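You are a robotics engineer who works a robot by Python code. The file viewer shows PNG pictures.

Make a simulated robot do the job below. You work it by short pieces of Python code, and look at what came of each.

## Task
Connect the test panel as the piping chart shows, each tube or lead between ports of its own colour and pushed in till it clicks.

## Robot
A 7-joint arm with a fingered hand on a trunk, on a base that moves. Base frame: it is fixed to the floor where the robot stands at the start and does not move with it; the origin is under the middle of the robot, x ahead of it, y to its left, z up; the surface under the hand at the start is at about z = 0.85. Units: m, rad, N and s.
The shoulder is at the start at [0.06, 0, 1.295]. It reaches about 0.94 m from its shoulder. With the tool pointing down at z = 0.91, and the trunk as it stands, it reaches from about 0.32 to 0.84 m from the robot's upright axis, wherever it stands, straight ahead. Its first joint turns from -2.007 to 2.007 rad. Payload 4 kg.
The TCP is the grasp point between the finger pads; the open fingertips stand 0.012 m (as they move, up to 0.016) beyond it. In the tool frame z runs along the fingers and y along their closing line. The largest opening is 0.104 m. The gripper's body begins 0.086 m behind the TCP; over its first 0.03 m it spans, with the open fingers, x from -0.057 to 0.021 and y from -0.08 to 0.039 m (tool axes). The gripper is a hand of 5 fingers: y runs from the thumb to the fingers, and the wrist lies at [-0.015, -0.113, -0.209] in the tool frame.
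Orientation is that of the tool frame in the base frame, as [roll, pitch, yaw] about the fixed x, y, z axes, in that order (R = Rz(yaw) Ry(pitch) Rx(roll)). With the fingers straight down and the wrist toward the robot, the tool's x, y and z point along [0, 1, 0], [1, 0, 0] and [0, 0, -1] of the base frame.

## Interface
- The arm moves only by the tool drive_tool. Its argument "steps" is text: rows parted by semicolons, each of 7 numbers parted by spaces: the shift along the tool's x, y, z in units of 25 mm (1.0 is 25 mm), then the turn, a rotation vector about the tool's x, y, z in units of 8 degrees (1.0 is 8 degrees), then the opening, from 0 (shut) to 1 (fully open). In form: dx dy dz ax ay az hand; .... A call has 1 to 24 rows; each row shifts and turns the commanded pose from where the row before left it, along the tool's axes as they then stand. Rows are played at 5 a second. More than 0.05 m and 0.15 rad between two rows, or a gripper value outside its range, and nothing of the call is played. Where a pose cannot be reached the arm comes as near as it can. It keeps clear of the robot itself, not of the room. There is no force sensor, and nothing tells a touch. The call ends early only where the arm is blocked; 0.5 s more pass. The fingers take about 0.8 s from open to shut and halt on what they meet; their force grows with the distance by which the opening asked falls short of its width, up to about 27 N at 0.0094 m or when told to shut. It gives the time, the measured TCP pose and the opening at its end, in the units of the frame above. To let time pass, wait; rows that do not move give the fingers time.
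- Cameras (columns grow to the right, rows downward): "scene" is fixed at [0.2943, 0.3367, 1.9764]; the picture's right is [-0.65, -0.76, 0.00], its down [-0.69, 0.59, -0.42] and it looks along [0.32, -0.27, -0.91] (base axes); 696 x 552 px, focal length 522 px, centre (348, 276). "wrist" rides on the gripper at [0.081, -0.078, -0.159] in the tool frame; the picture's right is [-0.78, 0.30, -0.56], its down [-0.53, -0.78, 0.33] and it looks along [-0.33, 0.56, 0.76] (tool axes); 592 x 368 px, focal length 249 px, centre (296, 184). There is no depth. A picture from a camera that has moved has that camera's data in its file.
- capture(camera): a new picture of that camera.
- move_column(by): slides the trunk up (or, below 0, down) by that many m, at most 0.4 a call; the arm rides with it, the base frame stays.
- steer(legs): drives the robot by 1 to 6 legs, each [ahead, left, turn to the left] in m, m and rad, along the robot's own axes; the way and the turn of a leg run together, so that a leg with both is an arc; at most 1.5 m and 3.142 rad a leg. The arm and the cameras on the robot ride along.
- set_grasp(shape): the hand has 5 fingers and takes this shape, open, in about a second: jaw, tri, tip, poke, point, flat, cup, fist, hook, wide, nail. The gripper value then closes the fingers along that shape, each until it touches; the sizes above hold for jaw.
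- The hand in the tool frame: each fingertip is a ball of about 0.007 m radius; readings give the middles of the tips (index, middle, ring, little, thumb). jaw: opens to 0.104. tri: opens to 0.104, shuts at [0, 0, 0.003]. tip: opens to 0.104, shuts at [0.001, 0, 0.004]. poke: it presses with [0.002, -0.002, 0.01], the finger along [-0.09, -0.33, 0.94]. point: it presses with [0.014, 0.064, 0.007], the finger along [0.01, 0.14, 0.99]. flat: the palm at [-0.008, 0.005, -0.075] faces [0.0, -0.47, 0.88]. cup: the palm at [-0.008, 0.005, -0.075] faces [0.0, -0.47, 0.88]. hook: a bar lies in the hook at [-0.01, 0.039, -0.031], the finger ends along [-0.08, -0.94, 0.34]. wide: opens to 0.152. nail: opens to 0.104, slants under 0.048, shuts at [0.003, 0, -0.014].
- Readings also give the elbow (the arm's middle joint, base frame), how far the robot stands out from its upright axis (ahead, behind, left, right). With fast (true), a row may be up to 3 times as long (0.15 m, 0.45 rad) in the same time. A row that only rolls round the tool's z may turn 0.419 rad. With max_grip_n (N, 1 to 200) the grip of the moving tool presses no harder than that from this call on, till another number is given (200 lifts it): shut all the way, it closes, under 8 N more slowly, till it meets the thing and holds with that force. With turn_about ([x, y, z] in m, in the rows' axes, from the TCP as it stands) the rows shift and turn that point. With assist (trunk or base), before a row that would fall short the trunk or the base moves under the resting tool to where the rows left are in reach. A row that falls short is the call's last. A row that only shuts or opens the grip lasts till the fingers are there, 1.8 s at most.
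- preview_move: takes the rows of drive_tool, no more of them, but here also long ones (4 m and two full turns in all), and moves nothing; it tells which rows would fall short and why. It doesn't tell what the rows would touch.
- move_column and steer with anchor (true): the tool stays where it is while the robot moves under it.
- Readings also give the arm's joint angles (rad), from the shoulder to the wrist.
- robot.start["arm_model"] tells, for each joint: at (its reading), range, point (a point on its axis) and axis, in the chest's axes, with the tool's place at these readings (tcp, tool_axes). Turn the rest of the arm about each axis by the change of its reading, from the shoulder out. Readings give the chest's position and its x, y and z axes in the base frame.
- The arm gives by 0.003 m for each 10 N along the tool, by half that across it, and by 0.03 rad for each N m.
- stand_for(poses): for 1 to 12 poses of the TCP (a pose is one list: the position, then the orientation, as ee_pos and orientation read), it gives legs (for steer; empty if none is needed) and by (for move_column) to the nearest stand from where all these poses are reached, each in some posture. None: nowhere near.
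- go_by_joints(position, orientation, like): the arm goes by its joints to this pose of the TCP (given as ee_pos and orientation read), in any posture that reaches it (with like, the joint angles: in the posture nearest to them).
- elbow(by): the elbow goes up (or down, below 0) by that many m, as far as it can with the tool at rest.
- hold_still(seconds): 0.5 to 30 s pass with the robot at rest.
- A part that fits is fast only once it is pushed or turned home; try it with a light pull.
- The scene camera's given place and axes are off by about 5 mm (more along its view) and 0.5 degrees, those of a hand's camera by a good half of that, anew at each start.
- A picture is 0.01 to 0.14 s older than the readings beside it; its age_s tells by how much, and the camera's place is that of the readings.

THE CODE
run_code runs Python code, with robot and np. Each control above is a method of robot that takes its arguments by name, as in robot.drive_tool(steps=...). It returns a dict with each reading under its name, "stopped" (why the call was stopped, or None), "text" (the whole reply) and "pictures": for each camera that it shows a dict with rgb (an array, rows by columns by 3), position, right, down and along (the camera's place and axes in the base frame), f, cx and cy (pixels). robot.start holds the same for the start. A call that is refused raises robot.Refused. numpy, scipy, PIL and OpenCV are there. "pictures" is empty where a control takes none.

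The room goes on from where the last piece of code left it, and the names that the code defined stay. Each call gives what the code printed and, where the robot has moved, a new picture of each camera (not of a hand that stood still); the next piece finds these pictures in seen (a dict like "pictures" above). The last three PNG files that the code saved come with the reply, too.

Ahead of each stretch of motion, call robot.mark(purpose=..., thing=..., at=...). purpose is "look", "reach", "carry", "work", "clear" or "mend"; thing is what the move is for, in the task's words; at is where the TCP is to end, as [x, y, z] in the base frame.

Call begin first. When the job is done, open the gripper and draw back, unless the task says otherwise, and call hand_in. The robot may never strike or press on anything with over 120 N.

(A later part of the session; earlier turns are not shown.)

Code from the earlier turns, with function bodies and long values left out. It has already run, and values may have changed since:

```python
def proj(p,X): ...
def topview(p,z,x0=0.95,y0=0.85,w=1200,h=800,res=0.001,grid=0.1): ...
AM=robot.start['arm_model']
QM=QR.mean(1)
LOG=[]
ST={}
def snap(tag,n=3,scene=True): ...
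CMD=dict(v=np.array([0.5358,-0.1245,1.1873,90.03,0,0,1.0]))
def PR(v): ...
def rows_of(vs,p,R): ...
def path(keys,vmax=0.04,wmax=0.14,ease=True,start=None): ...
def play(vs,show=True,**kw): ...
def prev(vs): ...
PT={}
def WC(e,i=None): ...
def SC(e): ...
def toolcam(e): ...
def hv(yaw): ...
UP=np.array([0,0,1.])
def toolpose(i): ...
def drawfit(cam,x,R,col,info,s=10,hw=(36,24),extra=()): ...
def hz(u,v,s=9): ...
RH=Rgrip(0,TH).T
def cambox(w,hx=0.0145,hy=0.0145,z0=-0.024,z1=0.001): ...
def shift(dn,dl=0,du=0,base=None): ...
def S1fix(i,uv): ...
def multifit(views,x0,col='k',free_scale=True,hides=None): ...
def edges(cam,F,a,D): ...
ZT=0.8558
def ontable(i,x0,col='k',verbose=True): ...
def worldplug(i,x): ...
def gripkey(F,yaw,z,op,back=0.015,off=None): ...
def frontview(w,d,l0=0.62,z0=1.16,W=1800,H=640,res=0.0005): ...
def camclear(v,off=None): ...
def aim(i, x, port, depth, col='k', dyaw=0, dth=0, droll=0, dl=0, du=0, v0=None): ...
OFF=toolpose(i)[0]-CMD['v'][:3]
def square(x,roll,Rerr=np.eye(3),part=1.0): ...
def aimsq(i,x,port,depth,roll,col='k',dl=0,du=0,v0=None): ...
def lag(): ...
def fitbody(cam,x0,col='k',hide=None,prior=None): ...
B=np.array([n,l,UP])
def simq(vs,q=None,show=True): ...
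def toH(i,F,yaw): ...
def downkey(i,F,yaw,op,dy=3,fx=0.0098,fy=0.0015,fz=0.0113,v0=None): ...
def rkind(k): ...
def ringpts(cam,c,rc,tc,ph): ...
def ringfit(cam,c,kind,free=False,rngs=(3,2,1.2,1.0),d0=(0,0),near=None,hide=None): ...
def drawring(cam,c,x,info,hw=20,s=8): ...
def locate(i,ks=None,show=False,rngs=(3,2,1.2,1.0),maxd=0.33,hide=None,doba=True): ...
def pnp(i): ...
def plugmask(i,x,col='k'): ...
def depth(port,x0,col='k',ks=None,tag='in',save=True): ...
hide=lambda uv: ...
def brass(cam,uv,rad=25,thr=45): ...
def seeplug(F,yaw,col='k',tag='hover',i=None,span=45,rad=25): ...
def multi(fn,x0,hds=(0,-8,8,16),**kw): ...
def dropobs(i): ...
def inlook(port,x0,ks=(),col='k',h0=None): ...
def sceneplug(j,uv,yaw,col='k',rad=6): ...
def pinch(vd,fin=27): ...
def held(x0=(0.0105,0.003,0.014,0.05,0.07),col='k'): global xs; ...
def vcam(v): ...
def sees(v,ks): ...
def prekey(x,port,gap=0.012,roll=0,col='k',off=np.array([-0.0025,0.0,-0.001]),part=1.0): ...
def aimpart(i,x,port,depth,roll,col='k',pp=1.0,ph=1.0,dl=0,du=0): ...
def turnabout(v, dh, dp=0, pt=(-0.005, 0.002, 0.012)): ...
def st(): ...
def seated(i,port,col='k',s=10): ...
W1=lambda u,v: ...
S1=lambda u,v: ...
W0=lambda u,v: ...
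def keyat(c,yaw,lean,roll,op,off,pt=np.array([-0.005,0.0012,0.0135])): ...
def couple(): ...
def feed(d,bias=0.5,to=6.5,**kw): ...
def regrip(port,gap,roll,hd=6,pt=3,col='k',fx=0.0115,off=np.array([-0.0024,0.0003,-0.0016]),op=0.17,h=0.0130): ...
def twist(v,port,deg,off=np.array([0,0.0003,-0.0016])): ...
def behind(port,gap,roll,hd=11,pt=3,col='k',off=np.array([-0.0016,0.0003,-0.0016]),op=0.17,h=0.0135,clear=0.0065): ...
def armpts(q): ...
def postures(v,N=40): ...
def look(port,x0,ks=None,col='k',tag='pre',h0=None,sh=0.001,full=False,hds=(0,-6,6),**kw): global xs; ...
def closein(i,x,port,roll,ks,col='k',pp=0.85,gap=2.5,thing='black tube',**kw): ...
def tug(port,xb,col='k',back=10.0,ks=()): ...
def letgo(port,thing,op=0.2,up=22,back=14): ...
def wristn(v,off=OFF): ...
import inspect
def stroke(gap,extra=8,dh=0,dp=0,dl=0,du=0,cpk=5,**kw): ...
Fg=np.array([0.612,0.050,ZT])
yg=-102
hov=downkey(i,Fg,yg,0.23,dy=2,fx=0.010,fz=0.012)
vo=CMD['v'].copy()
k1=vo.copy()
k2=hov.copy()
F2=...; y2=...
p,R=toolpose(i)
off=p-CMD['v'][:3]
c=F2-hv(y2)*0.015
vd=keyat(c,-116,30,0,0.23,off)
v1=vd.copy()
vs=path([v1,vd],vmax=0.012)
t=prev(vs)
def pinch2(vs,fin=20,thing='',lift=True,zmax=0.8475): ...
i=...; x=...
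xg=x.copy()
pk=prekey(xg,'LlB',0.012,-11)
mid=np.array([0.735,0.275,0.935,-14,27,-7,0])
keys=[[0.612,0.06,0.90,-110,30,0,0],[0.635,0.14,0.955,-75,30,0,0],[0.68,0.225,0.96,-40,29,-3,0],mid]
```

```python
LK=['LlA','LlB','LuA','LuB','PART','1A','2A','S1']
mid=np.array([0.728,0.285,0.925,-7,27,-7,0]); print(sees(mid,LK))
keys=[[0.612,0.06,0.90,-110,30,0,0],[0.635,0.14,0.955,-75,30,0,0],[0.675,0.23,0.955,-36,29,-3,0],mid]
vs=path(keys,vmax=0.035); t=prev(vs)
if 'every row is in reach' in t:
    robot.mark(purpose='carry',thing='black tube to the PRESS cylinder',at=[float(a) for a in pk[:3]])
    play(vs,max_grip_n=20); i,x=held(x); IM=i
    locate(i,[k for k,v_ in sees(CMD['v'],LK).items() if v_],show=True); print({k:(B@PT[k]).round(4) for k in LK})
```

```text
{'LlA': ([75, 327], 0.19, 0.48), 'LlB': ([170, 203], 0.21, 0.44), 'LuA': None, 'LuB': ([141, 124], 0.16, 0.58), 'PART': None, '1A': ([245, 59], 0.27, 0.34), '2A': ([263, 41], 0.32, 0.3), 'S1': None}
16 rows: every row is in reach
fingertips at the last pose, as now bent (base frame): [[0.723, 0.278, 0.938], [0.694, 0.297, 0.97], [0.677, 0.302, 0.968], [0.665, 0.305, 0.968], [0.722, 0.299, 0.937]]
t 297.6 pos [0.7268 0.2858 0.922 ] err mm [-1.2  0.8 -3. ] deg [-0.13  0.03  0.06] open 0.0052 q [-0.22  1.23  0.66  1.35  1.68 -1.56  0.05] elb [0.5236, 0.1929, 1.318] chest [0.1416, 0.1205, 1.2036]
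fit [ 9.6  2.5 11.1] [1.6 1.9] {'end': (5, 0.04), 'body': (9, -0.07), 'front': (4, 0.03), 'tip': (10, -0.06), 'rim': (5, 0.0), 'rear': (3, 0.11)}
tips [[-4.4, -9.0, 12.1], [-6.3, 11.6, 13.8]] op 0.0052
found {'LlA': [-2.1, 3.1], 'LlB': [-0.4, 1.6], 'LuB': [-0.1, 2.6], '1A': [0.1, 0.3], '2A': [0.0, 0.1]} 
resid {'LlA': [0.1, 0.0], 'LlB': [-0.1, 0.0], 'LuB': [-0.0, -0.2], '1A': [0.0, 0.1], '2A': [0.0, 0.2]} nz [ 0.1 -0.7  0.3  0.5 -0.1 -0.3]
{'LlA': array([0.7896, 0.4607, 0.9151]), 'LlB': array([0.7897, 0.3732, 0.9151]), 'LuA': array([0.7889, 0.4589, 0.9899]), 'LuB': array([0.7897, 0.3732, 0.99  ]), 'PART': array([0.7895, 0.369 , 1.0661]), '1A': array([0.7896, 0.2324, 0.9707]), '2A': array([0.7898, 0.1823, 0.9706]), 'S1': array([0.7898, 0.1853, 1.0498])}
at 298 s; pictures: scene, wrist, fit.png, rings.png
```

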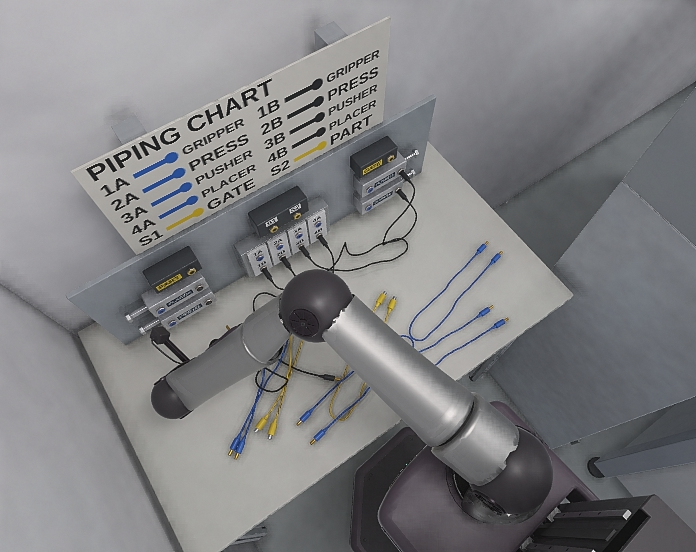

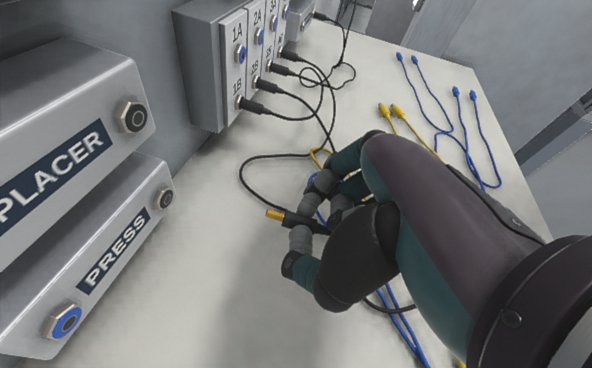

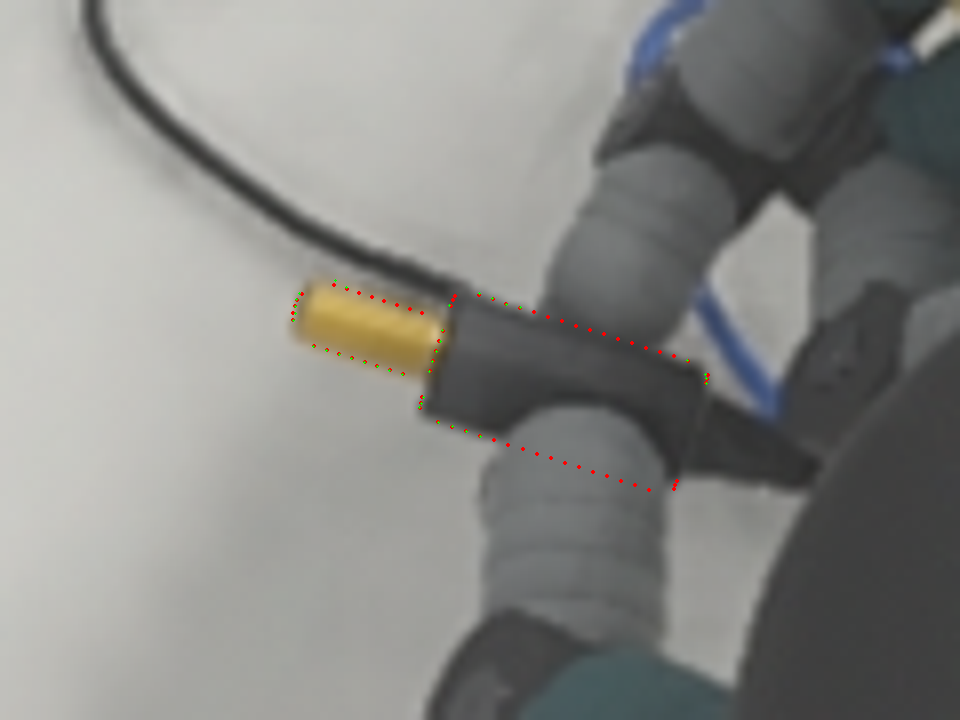

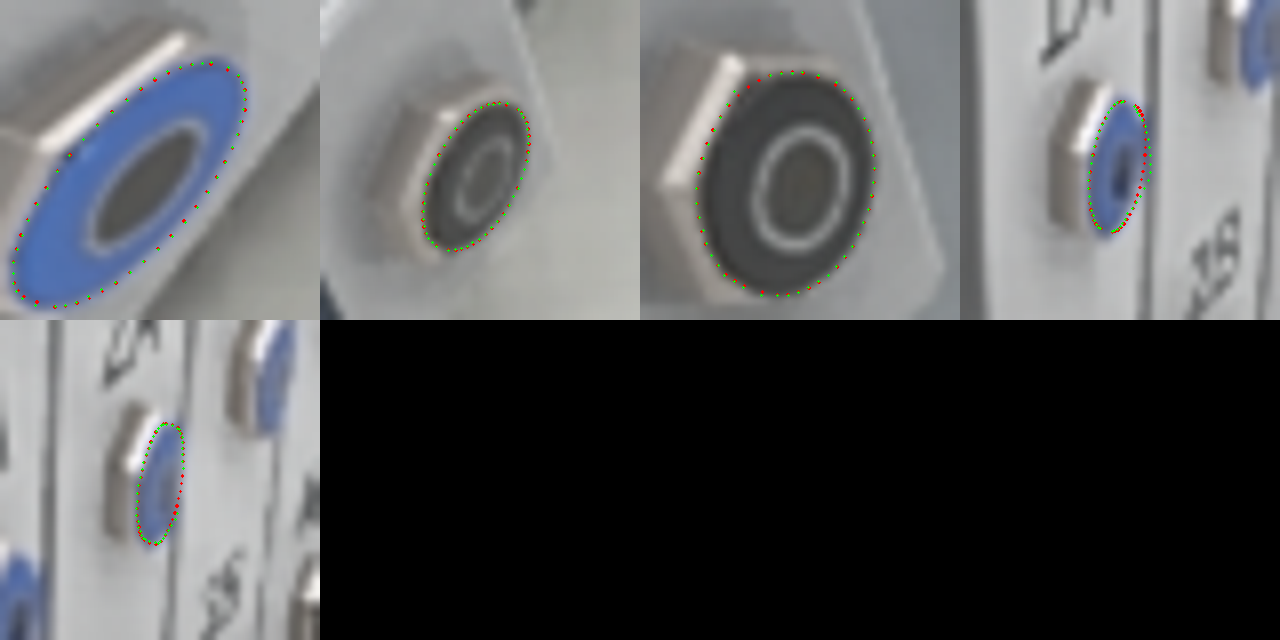

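```python
v=aimpart(i,x,'LlB',-5,-9,pp=0.85); print(v.round(4),camclear(shift(21,base=v)))
vs=path([shift(-22,0,4,base=v),v],vmax=0.025); t=prev(vs)
if 'every row is in reach' in t:
    play(vs,max_grip_n=20); i,x,d=look('LlB',x,['LlA','LlB','LuB','1A'],hds=(0,))
```

```text
[ 0.7991  0.2834  0.9068 -7.8395 28.7681 -9.      0.    ] 20.1
5 rows: every row is in reach
fingertips at the last pose, as now bent (base frame): [[0.793, 0.277, 0.919], [0.763, 0.297, 0.952], [0.746, 0.301, 0.949], [0.733, 0.305, 0.948], [0.794, 0.299, 0.917]]
t 299.4 pos [0.7979 0.2823 0.905 ] err mm [-1.2 -1.1 -1.8] deg [-0.09 -0.03  0.24] open 0.0053 q [-0.27  1.38  0.6   1.03  1.63 -1.55 -0.12] elb [0.5298, 0.2101, 1.271] chest [0.1418, 0.1206, 1.2036]
fit [ 9.5  2.4 11.5] [1.1 1.3] {'end': (5, 0.02), 'body': (8, 0.02), 'front': (6, 0.0), 'tip': (16, -0.03), 'rim': (5, -0.05), 'rear': (6, -0.06)}
resid {'LlA': [-0.0, -0.0], 'LlB': [-0.1, 0.0], 'LuB': [0.1, -0.2], '1A': [0.0, 0.5]} nz [ 1.3 -0.3  0.8  1.  -0.2 -0.4]
tip end - hole (in, left, up) mm [-5.6 -1.4  0.6]  heading/pitch deg [-0.5 -0.2]
 with own rim: [-5.6 -1.4  0.6]
 tips [[-4.4, -9.0, 12.1], [-5.5, 12.7, 14.0]] height at pinch 11.2 op 0.0053 lag [-1.1 -1.2 -1.8]
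at 299 s; pictures: scene, wrist, fit.png
```

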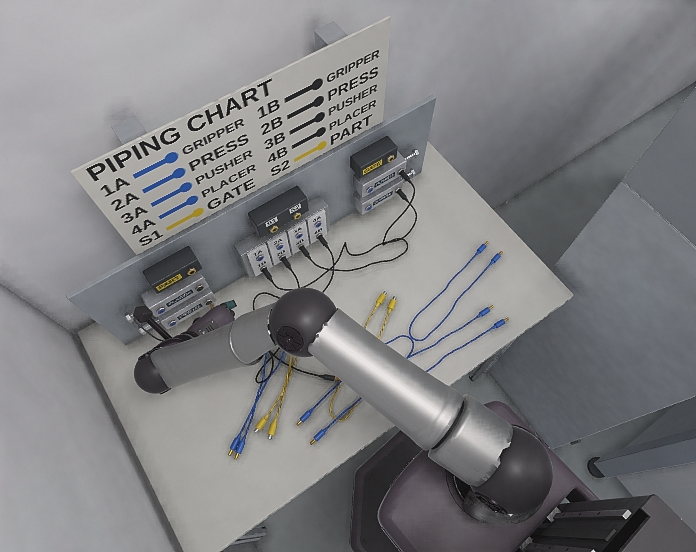

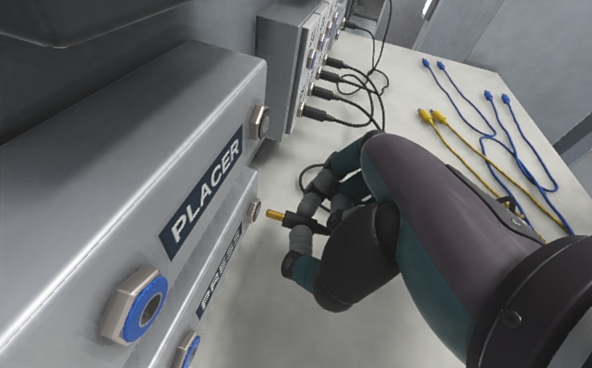

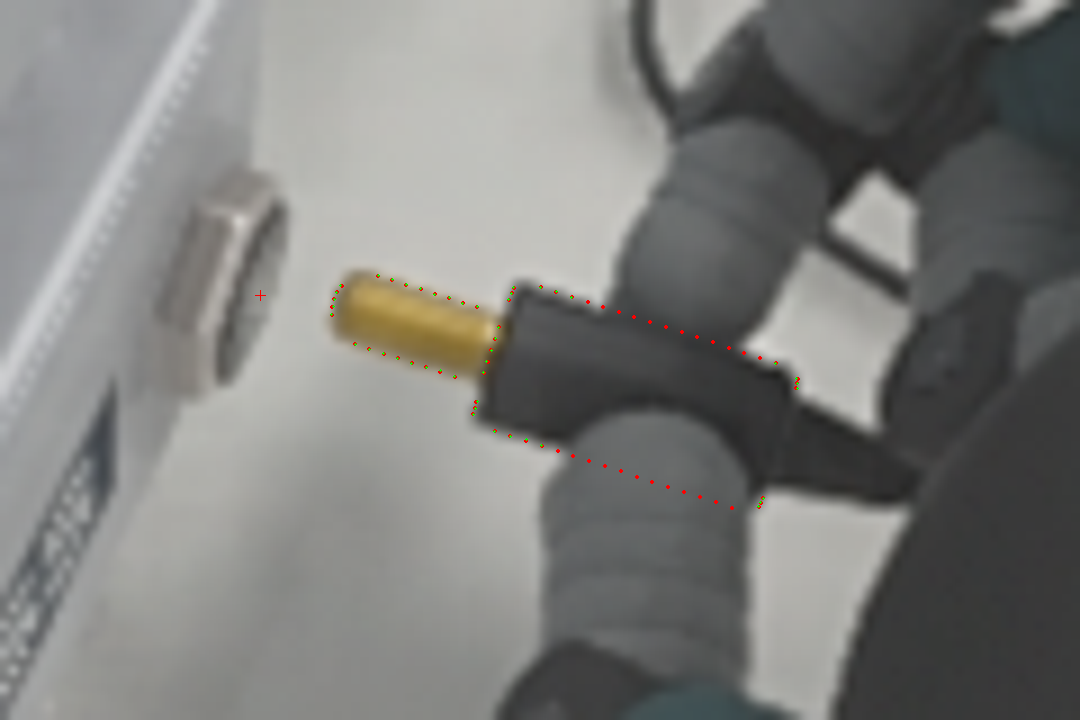

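```python
robot.mark(purpose='work',thing='black tube into the PRESS port',at=[float(a) for a in shift(19)[:3]])
feed(d,bias=0.3,to=5.5,show=False); st()
i,xb,d=inlook('LlB',x)
```

```text
lag [-2.1  0.8 -0.9] pos [773.  369.7 904.7] tips [[-4.4, -9.0, 12.1], [-6.6, 12.1, 15.0]] op 0.0053
in hand [ 9.   2.3 11.9] [0.8 1.8] tips [[-4.4, -9.0, 12.1], [-6.6, 12.1, 15.0]] lag [-2.1  0.8 -0.9] op 0.0053
tip end - hole (in, left, up) mm [3.3 1.  0.9]  heading/pitch deg [-0.6  0.4]
body gap mm 10.2
at 301 s; pictures: scene, wrist, fit.png
```

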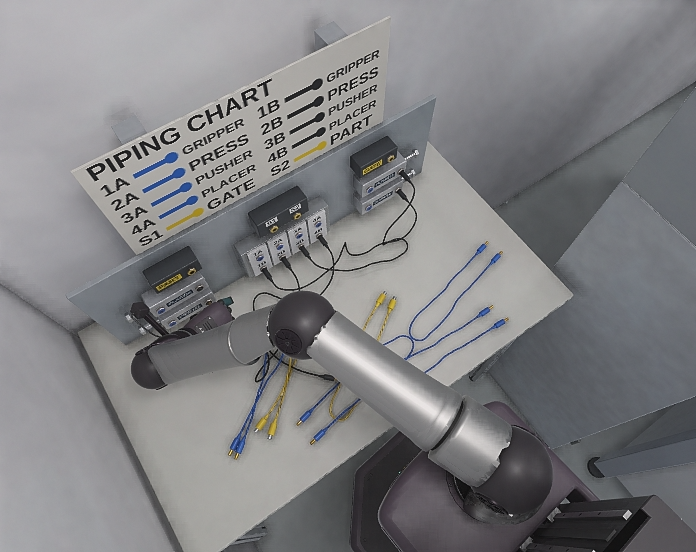

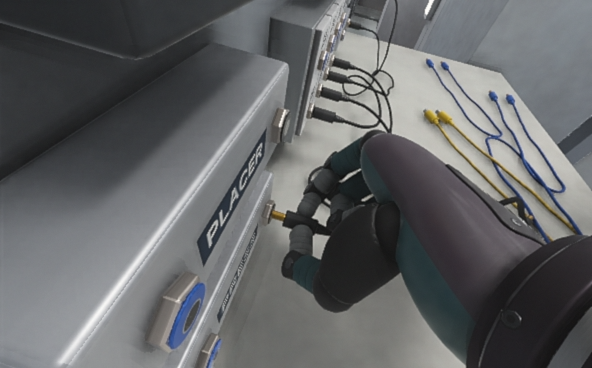

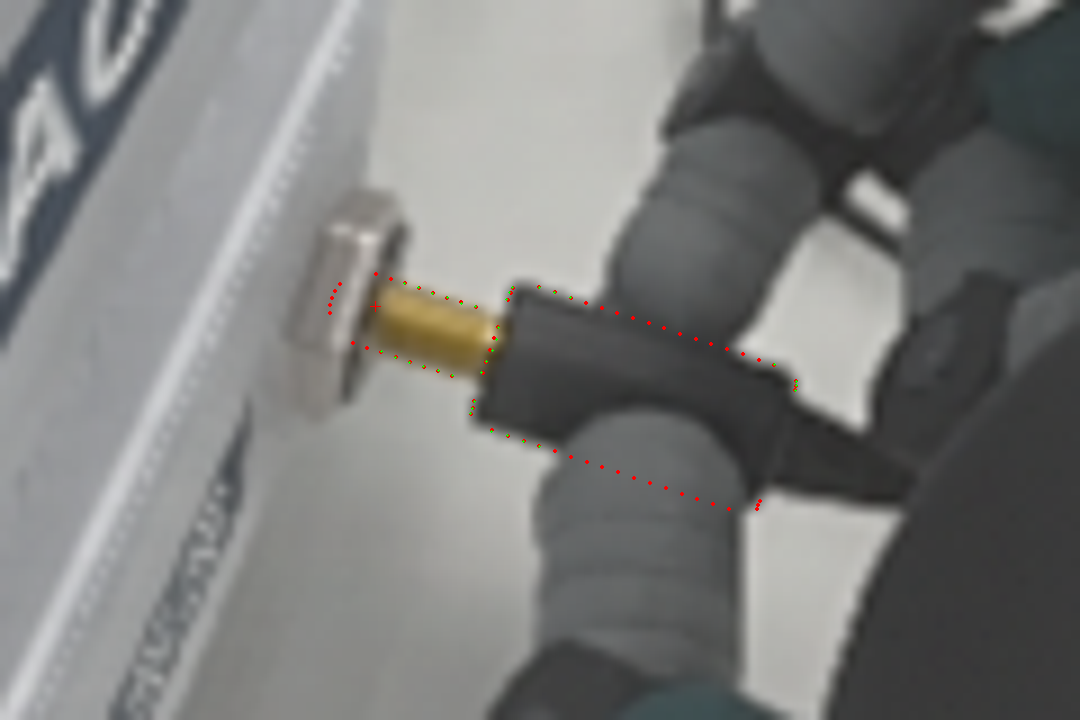

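```python
print(couple())
stroke(10.2,8,dh=2,dp=0.5,dl=-0.6,du=-0.6)
x0=xb.copy(); x0[0]-=0.002
i,xb,d=inlook('LlB',x0)
```

```text
[-0.0587 -0.3365]
lag [-9.2  0.8 -0.6] pos [783.9 369.2 902.8] tips [[-3.7, -9.5, 13.4], [-8.5, 10.7, 13.9]] op 0.0056
in hand [ 6.2  1.1 11.7] [2.7 2. ] tips [[-3.7, -9.5, 13.4], [-8.5, 10.7, 13.9]] lag [-9.2  0.8 -0.6] op 0.0056
tip end - hole (in, left, up) mm [13.6  0.5 -0.8]  heading/pitch deg [-0.9  0.2]
body gap mm -0.1
at 302 s; pictures: scene, wrist, fit.png
```

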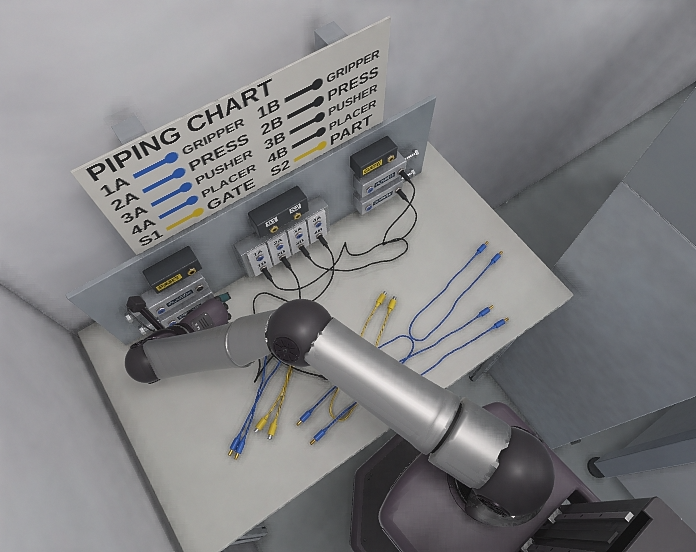

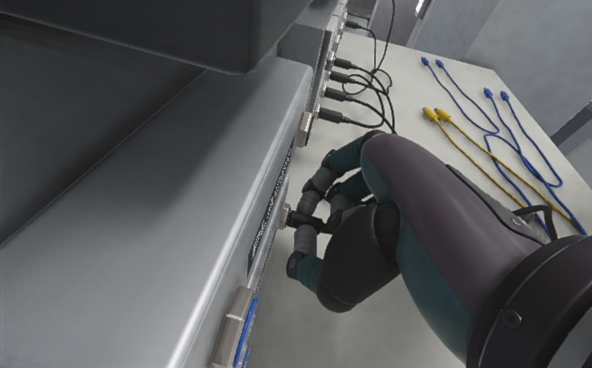

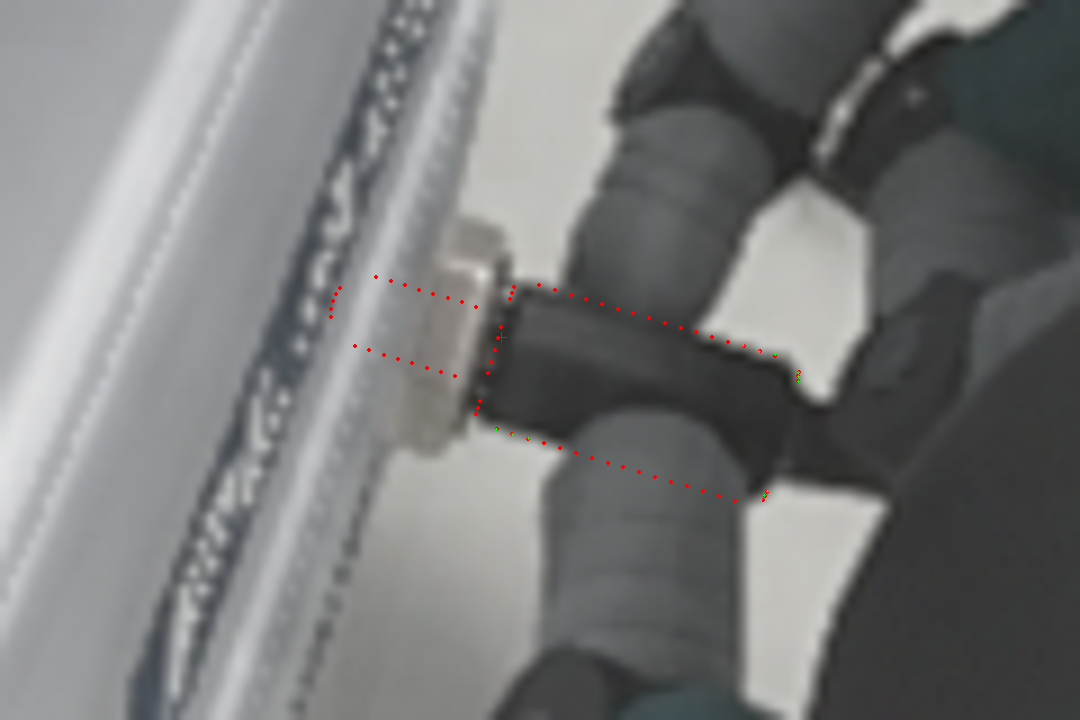

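```python
i,xc,d=tug('LlB',xb)
e=snap('now'); j=len(LOG)-1; s=SC(e)
topview(s,0.853,x0=0.95,y0=0.7,w=1200,h=900,res=0.0007,grid=0.1).save('s.png')
topview(SC(LOG[IM]),0.853,x0=0.85,y0=0.5,w=1000,h=900,res=0.0005,grid=0.05).save('s2.png')
```

```text
lag [-2.5  0.4 -2.8] pos [780.6 369.2 902.4] tips [[-1.3, -9.1, 14.9], [-7.8, 11.5, 15.3]] op 0.0051
in hand [8.  1.  9.4] [2.8 2.5] tips [[-1.3, -9.1, 14.9], [-7.8, 11.5, 15.3]] lag [-2.5  0.4 -2.8] op 0.0051
tip end - hole (in, left, up) mm [11.5 -2.  -2.9]  heading/pitch deg [-0.7  0.6]
body gap mm 2.0
at 303 s; pictures: scene, wrist, fit.png, s.png, s2.png
```

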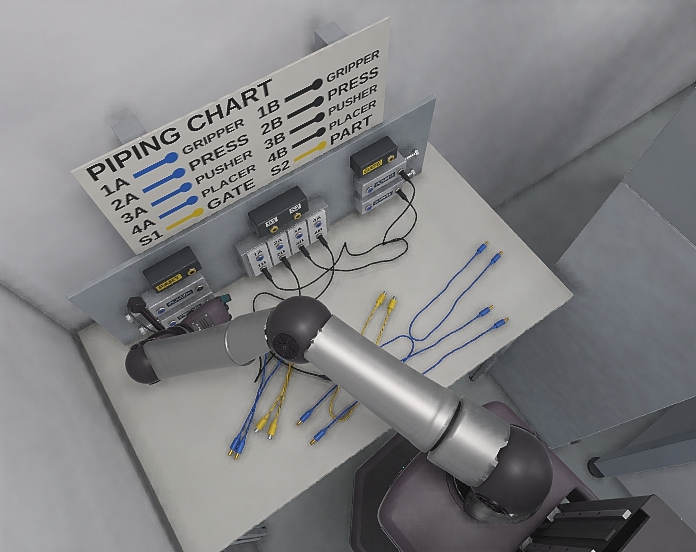

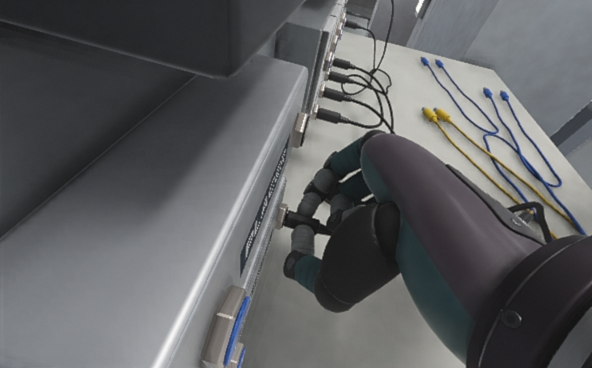

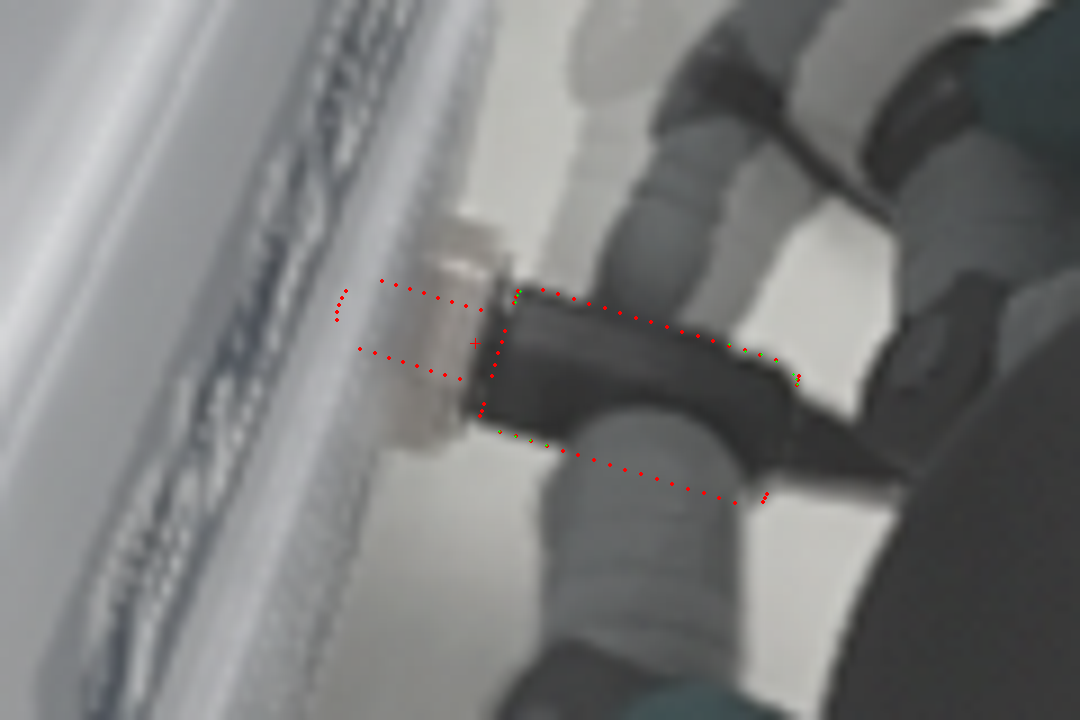

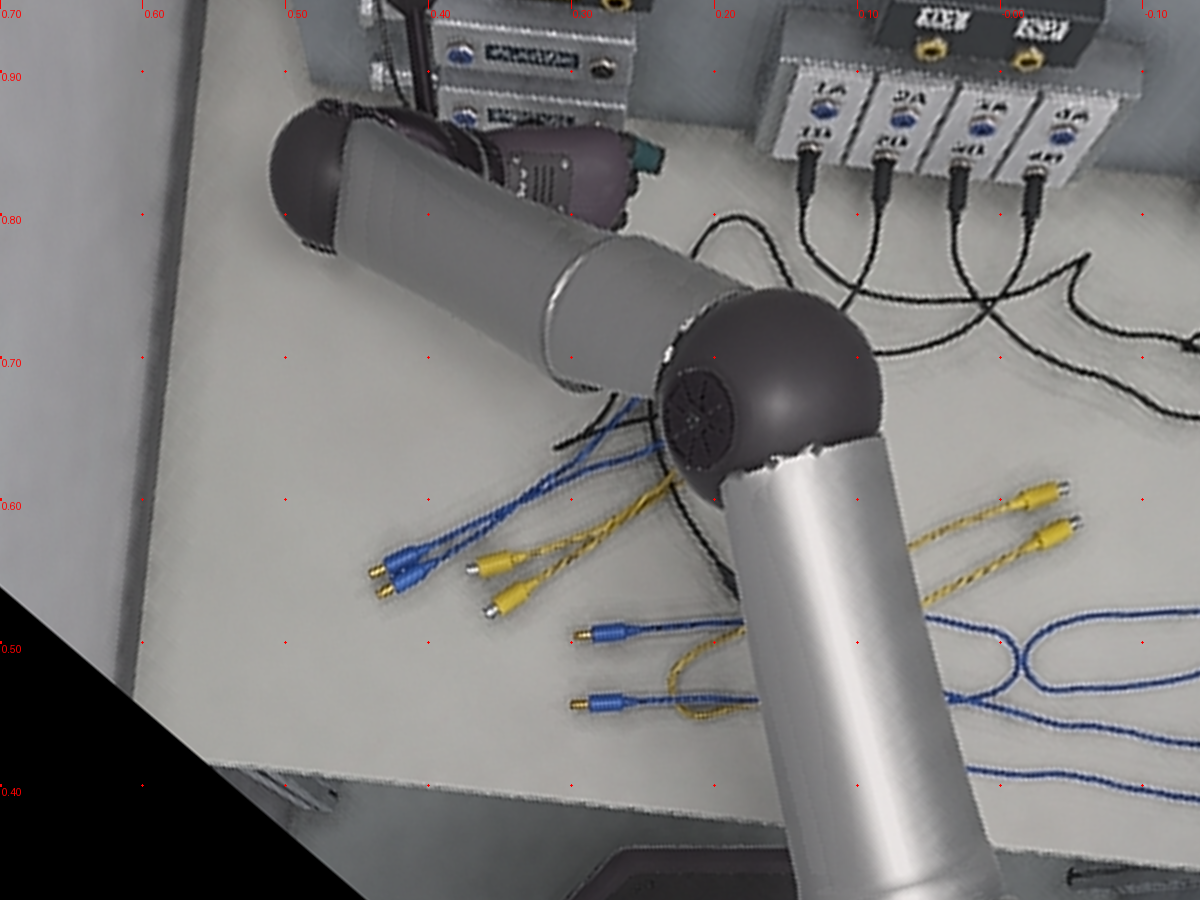

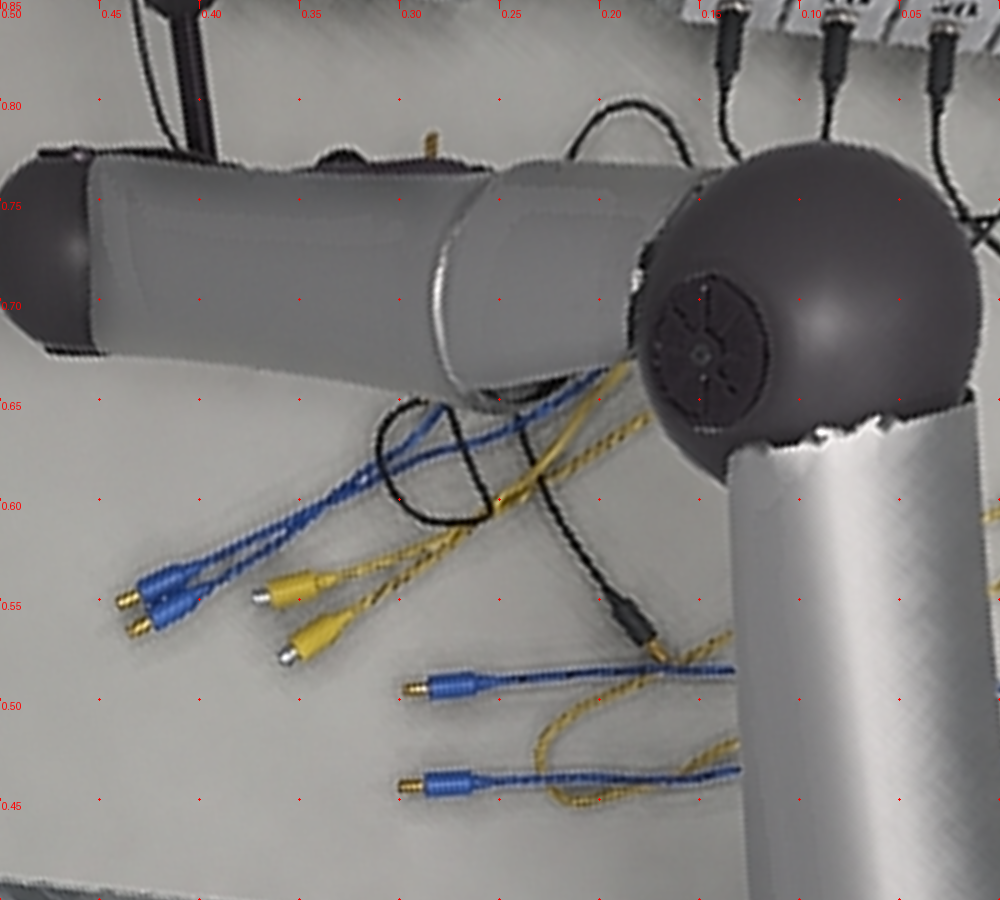

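```python
x0=xb.copy(); x0[0]+=0.002
i,xc,d=inlook('LlB',x0); st()
```

```text
in hand [ 7.9  1.6 10.9] [1.4 2.4] tips [[-1.3, -9.1, 14.9], [-7.8, 11.5, 15.3]] lag [-2.5  0.4 -2.8] op 0.0051
tip end - hole (in, left, up) mm [11.5 -1.4 -1.5]  heading/pitch deg [-2.   0.7]
body gap mm 2.0
lag [-2.5  0.4 -2.8] pos [780.6 369.2 902.4] tips [[-1.3, -9.1, 14.9], [-7.8, 11.5, 15.3]] op 0.0051
at 303 s; pictures: fit.png
```

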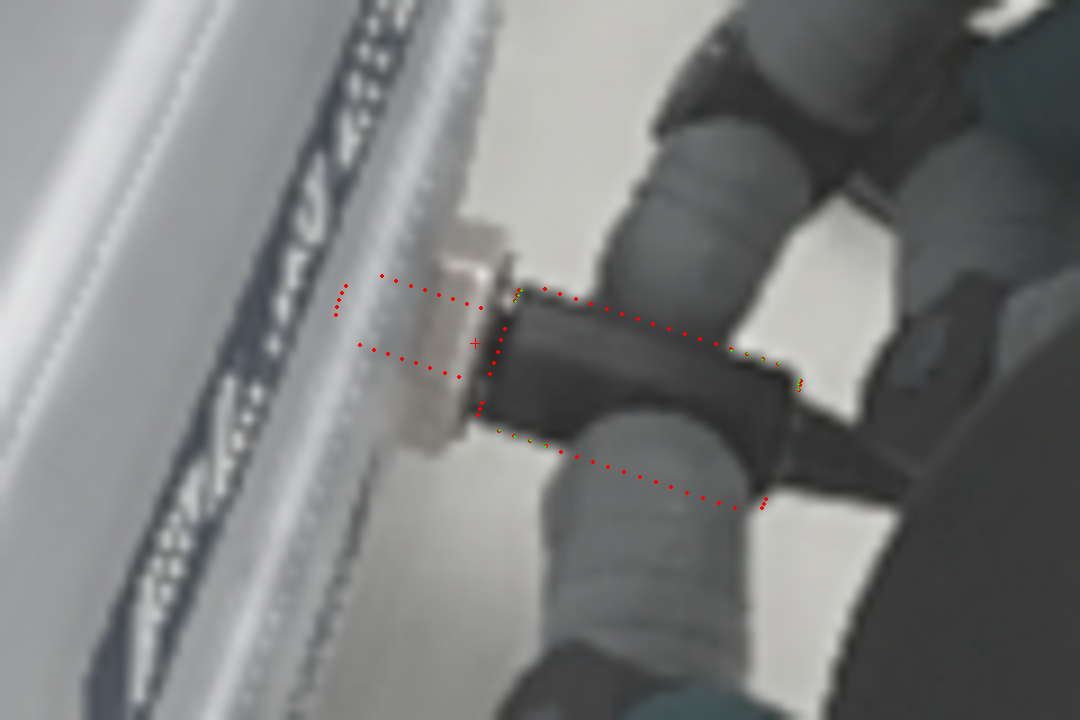

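```python
cp=couple(); play([shift(-3,*(-cp*1.0)),shift(-3,*(-cp*1.0))],show=False); st()
x0=xc.copy(); x0[0]+=0.001
i,xc,d=inlook('LlB',x0)
```

```text
lag [ 0.2 -0.4 -1.4] pos [780.4 368.5 904.2] tips [[-3.3, -7.8, 13.8], [-5.6, 11.5, 13.4]] op 0.0044
in hand [ 8.9  2.3 11.9] [0.5 2.4] tips [[-3.3, -7.8, 13.8], [-5.6, 11.5, 13.4]] lag [ 0.2 -0.4 -1.4] op 0.0044
tip end - hole (in, left, up) mm [12.5 -0.3 -0.3]  heading/pitch deg [-2.8  1. ]
body gap mm 0.9
at 304 s; pictures: scene, wrist, fit.png
```

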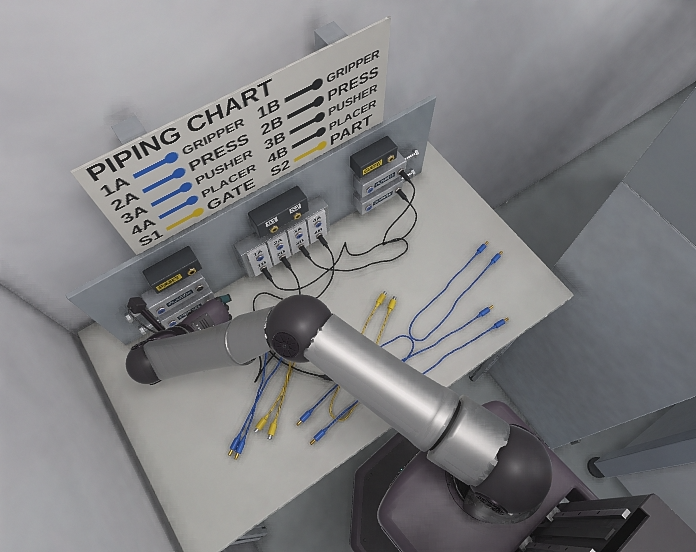

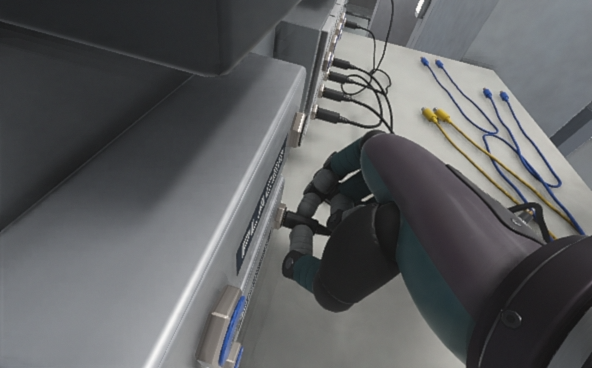

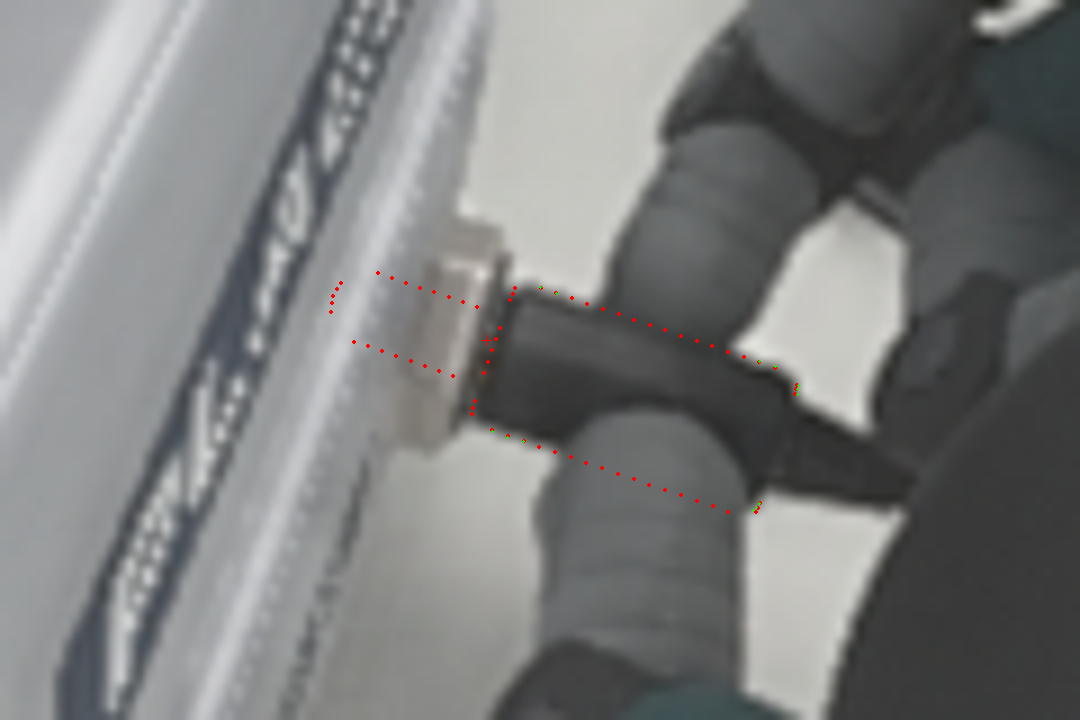

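```python
s=SC(LOG[IM]); uv=proj(s,[0.522,0.170,ZT]); Fg,yg=sceneplug(IM,uv,-139)
def hoverkey(F,yaw,op=0.23,dy=2,z=0.872):
    v=keyat(np.array(F)-hv(yaw)*0.015,yaw+dy,30,0,op,OFF); v[2]=z; return v
for dy in (2,10,18):
    hov=hoverkey(Fg,yg,0.21,dy)
    vo=shift(1.8); vo[6]=0.2; u=B@(PR(vo)[1]@RH[:,2]); k1=shift(-14,u[1]*22,u[2]*22,base=vo)
    keys=[k1,[0.70,0.265,0.965,-35,30,-4,0.21],[0.60,0.215,0.945,-90,30,0,0.21],[hov[0]+0.008,hov[1]+0.006,0.895,hov[3]+6,30,0,0.21],hov]
    vs=path(keys,vmax=0.04); print(hov.round(3)); t=prev(vs); print(simq(vs,show=False)[-1].round(2),max(wristn(v)[0] for v in vs),min(camclear(v) for v in vs))
print(AM if False else [(j['range']) for j in robot.start['arm_model']['joints']] if 'joints' in robot.start['arm_model'] else QM)
```

```text
scene plug front [0.5291 0.1763 0.8558] heading -140.0
[   0.539    0.182    0.872 -138.      30.       0.       0.21 ]
19 rows: every row is in reach
fingertips at the last pose, as now bent (base frame): [[0.534, 0.19, 0.884], [0.566, 0.204, 0.918], [0.58, 0.215, 0.914], [0.592, 0.222, 0.914], [0.55, 0.177, 0.885]]
[ 0.56  1.59  1.13  1.44  2.32 -1.56  1.72] 0.685 25.4
[   0.54     0.182    0.872 -130.      30.       0.       0.21 ]
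18 rows: every row is in reach
fingertips at the last pose, as now bent (base frame): [[0.533, 0.188, 0.884], [0.563, 0.208, 0.918], [0.576, 0.22, 0.914], [0.586, 0.229, 0.914], [0.551, 0.178, 0.885]]
[ 0.49  1.55  1.07  1.43  2.33 -1.58  1.62] 0.678 25.3
[   0.54     0.181    0.872 -122.      30.       0.       0.21 ]
17 rows: every row is in reach
fingertips at the last pose, as now bent (base frame): [[0.533, 0.187, 0.884], [0.559, 0.21, 0.918], [0.57, 0.224, 0.915], [0.579, 0.234, 0.914], [0.551, 0.179, 0.885]]
[ 0.43  1.51  1.02  1.43  2.34 -1.6   1.51] 0.671 25.3
[0.     1.1955 0.     1.3439 0.     0.     0.    ]
at 304 s; pictures: scene, wrist
```

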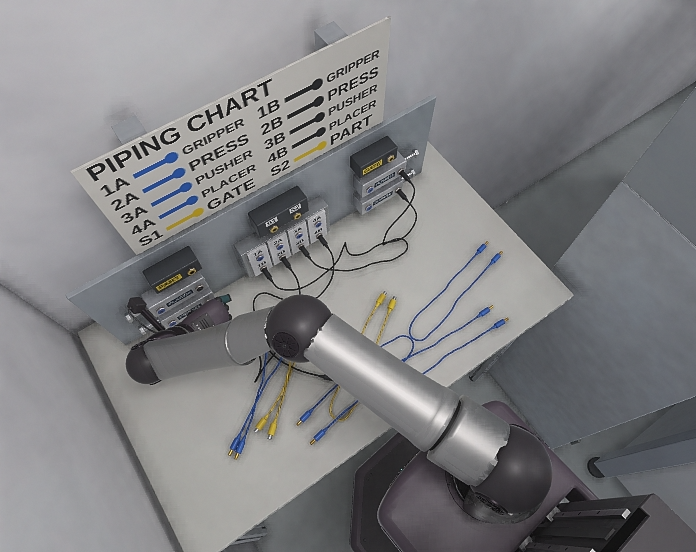

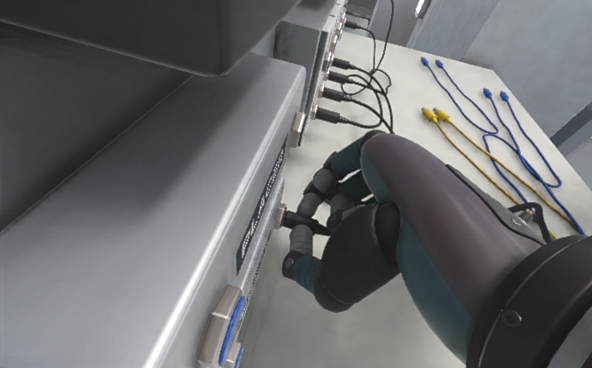

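```python
k1=letgo('LlB','black tube',op=0.2)
hov=hoverkey(Fg,yg,0.21,4)
keys=[k1,[0.70,0.265,0.965,-35,30,-4,0.21],[0.60,0.215,0.945,-90,30,0,0.21],[hov[0]+0.008,hov[1]+0.006,0.895,hov[3]+6,30,0,0.21],hov]
vs=path(keys,vmax=0.04); t=prev(vs)
if 'every row is in reach' in t:
    robot.mark(purpose='reach',thing='black tube, plug for PLACER',at=[float(a) for a in hov[:3]])
    play(vs); i,x,F2,y2=seeplug(Fg,yg,rad=20); w=WC(LOG[i],i)
    topview(w,0.853,x0=0.66,y0=0.33,w=1000,h=800,res=0.0003,grid=0.05).save('tv.png')
```

```text
19 rows: every row is in reach
fingertips at the last pose, as now bent (base frame): [[0.528, 0.198, 0.883], [0.562, 0.2, 0.908], [0.578, 0.211, 0.907], [0.588, 0.219, 0.906], [0.553, 0.172, 0.885]]
t 310.1 pos [0.5376 0.1803 0.8712] err mm [-1.6 -1.7 -0.8] deg [ 0.08 -0.05 -0.09] open 0.0207 q [ 0.44  1.41  0.87  1.44  2.57 -1.43  1.54] elb [0.513, -0.0221, 1.258] chest [0.1419, 0.121, 1.2027]
Traceback (most recent call last):
  File "code211", line 7, in <module>
    play(vs); i,x,F2,y2=seeplug(Fg,yg,rad=20); w=WC(LOG[i],i)
                        ~~~~~~~^^^^^^^^^^^^^^
  File "code97", line 13, in seeplug
    c=brass(w,proj(w,F+hv(yaw)*lt/2),rad); M=onplane(w,c,ZT); best=None
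                                             ~~~~~~~^^^^^^^^
  File "code2", line 15, in onplane
    n=np.array(n,float); d=ray(p,uv); return p['position']+d*(z-n@p['position'])/(n@d)
                           ~~~^^^^^^
  File "code2", line 13, in ray
    d=np.array([(uv[0]-p['cx'])/p['f'],(uv[1]-p['cy'])/p['f'],1.])@camR(p); return d/np.linalg.norm(d)
                 ~~^^^
TypeError: 'NoneType' object is not subscriptable
at 310 s; pictures: scene, wrist
```

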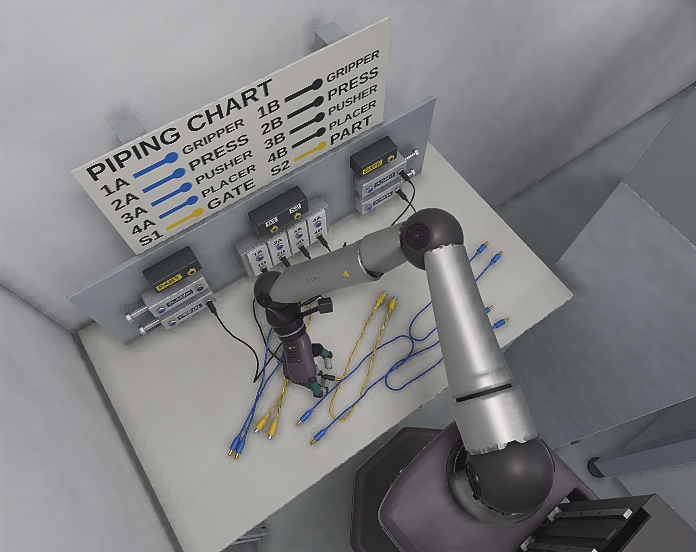

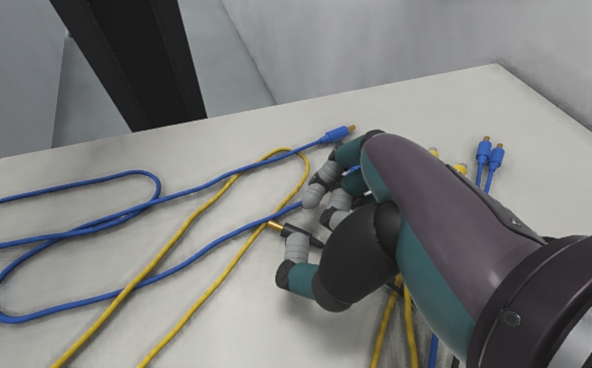

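```python
i=len(LOG)-1; e=LOG[i]; w=WC(e,i)
x,info=multi(lambda u:ontable(i,u),toH(i,Fg,yg)); F2,y2=worldplug(i,x); print(F2.round(4),y2,(e['tips'][[0,4]]@RH*1e3).round(1))
drawfit(toolcam(e),x,RH,'k',info,s=8,hw=(60,45)).save('fit.png')
topview(w,0.853,x0=0.64,y0=0.30,w=1000,h=800,res=0.00025,grid=0.02).save('tv.png')
```

```text
fit [  9.8  -1.  -16. ] [-5.6  0.1] {'body': (18, -0.05), 'front': (6, 0.04), 'tip': (11, -0.28), 'rim': (5, -0.25), 'rear': (3, -0.62)}
[0.5292 0.176  0.8558] -141.74288597560007 [[ -4.6 -18.2  12.6]
 [ -5.2  18.4  14.2]]
at 310 s; pictures: fit.png, tv.png
```

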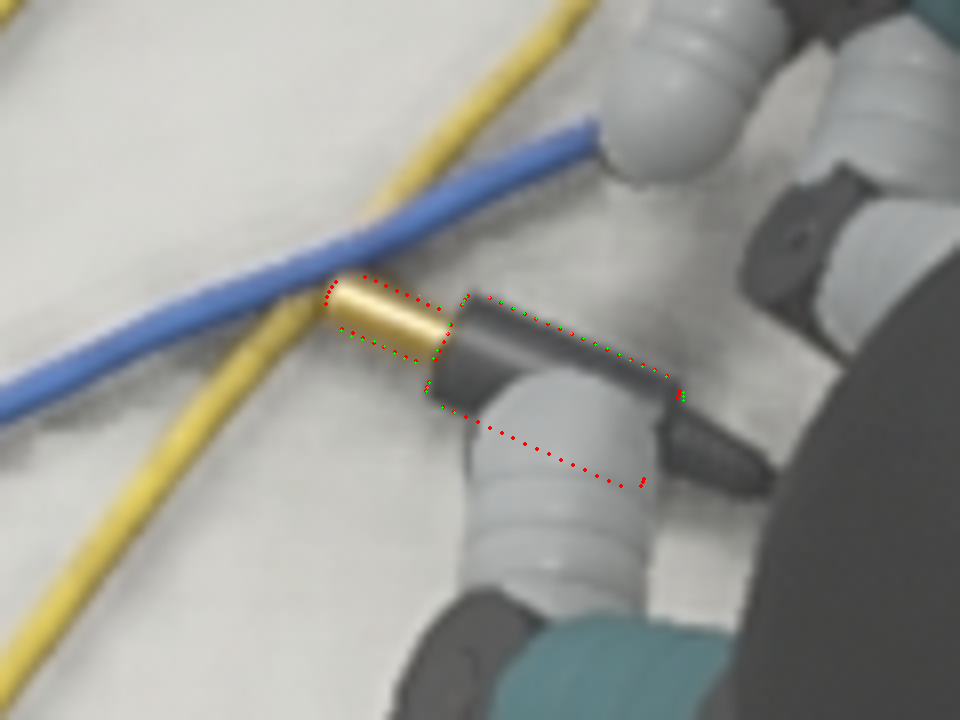

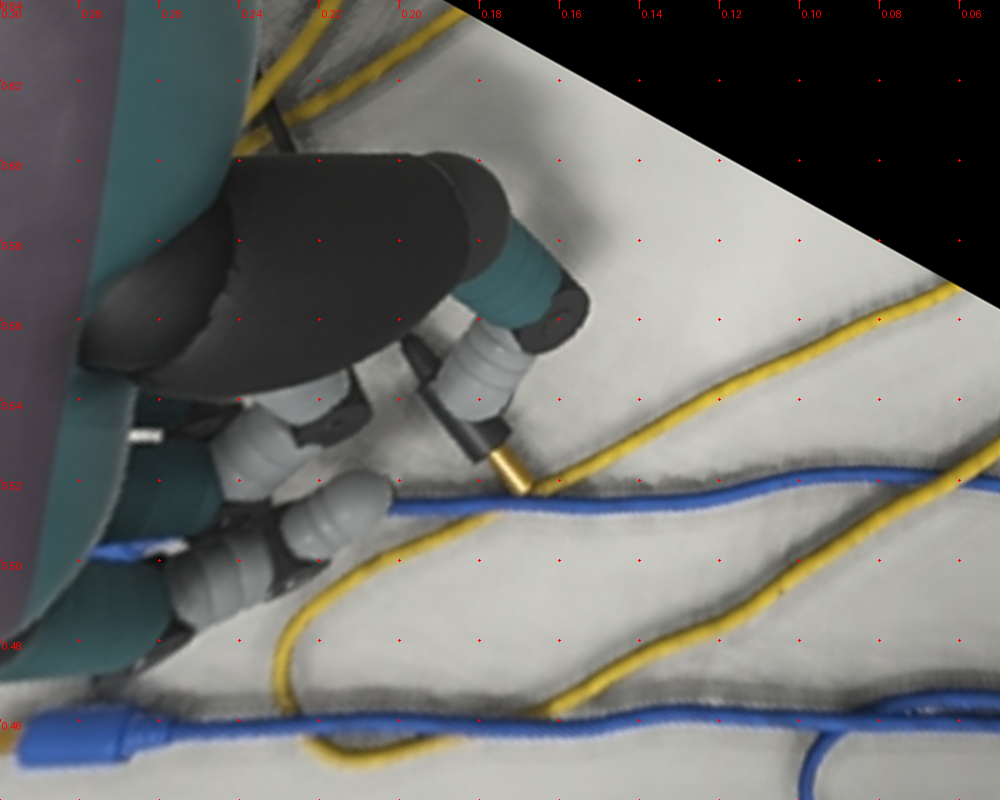

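```python
def godown(i,F,yp,yaw,op,back=0.015,roll=0,side=0.0,thing='',fin=20,col='k',zc=0.857,lift=True):
    p,R=toolpose(i); off=p-CMD['v'][:3]
    c=np.array(F)-hv(yp)*back+np.cross(UP,hv(yp))*side; c[2]=zc
    vd=keyat(c,yaw,30,roll,op,off); v1=vd.copy(); v1[2]+=0.012
    vs=path([v1,vd],vmax=0.012); t=robot.preview_move(steps='; '.join(rows_of(vs,*PR(CMD['v']))))['text']
    if 'every row is in reach' not in t: print(t); return False
    robot.mark(purpose='reach',thing=thing,at=[float(a) for a in vd[:3]])
    return pinch2(vs,fin,lift=lift)
if godown(i,F2,y2,-138,0.21,thing='black tube, plug for PLACER'): i,x=held()
```

```text
t 311.5 pos [0.5364 0.1827 0.8436] err mm [-2.3 -0.1 -0.1] deg [-0.08  0.04 -0.07] open 0.0213 q [ 0.43  1.47  0.84  1.4   2.56 -1.39  1.53] elb [0.5162, -0.0257, 1.239] chest [0.1416, 0.1209, 1.2028]
t 314.3 pos [0.537  0.1823 0.8608] err mm [-1.7 -0.5 -0.9] deg [-0.11  0.16 -0.04] open 0.0064 q [ 0.44  1.43  0.86  1.43  2.57 -1.4   1.55] elb [0.5108, -0.025, 1.2547] chest [0.1419, 0.121, 1.2027]
fit [12.8 -6.5 -9.5] [9.9 2.9] {'end': (4, -0.3), 'body': (4, 0.3), 'front': (4, -0.03), 'tip': (10, 0.28), 'rim': (5, 0.06)}
tips [[-3.7, -8.4, 13.8], [-5.8, 12.4, 15.5]] op 0.0064
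at 314 s; pictures: scene, wrist, fit.png
```

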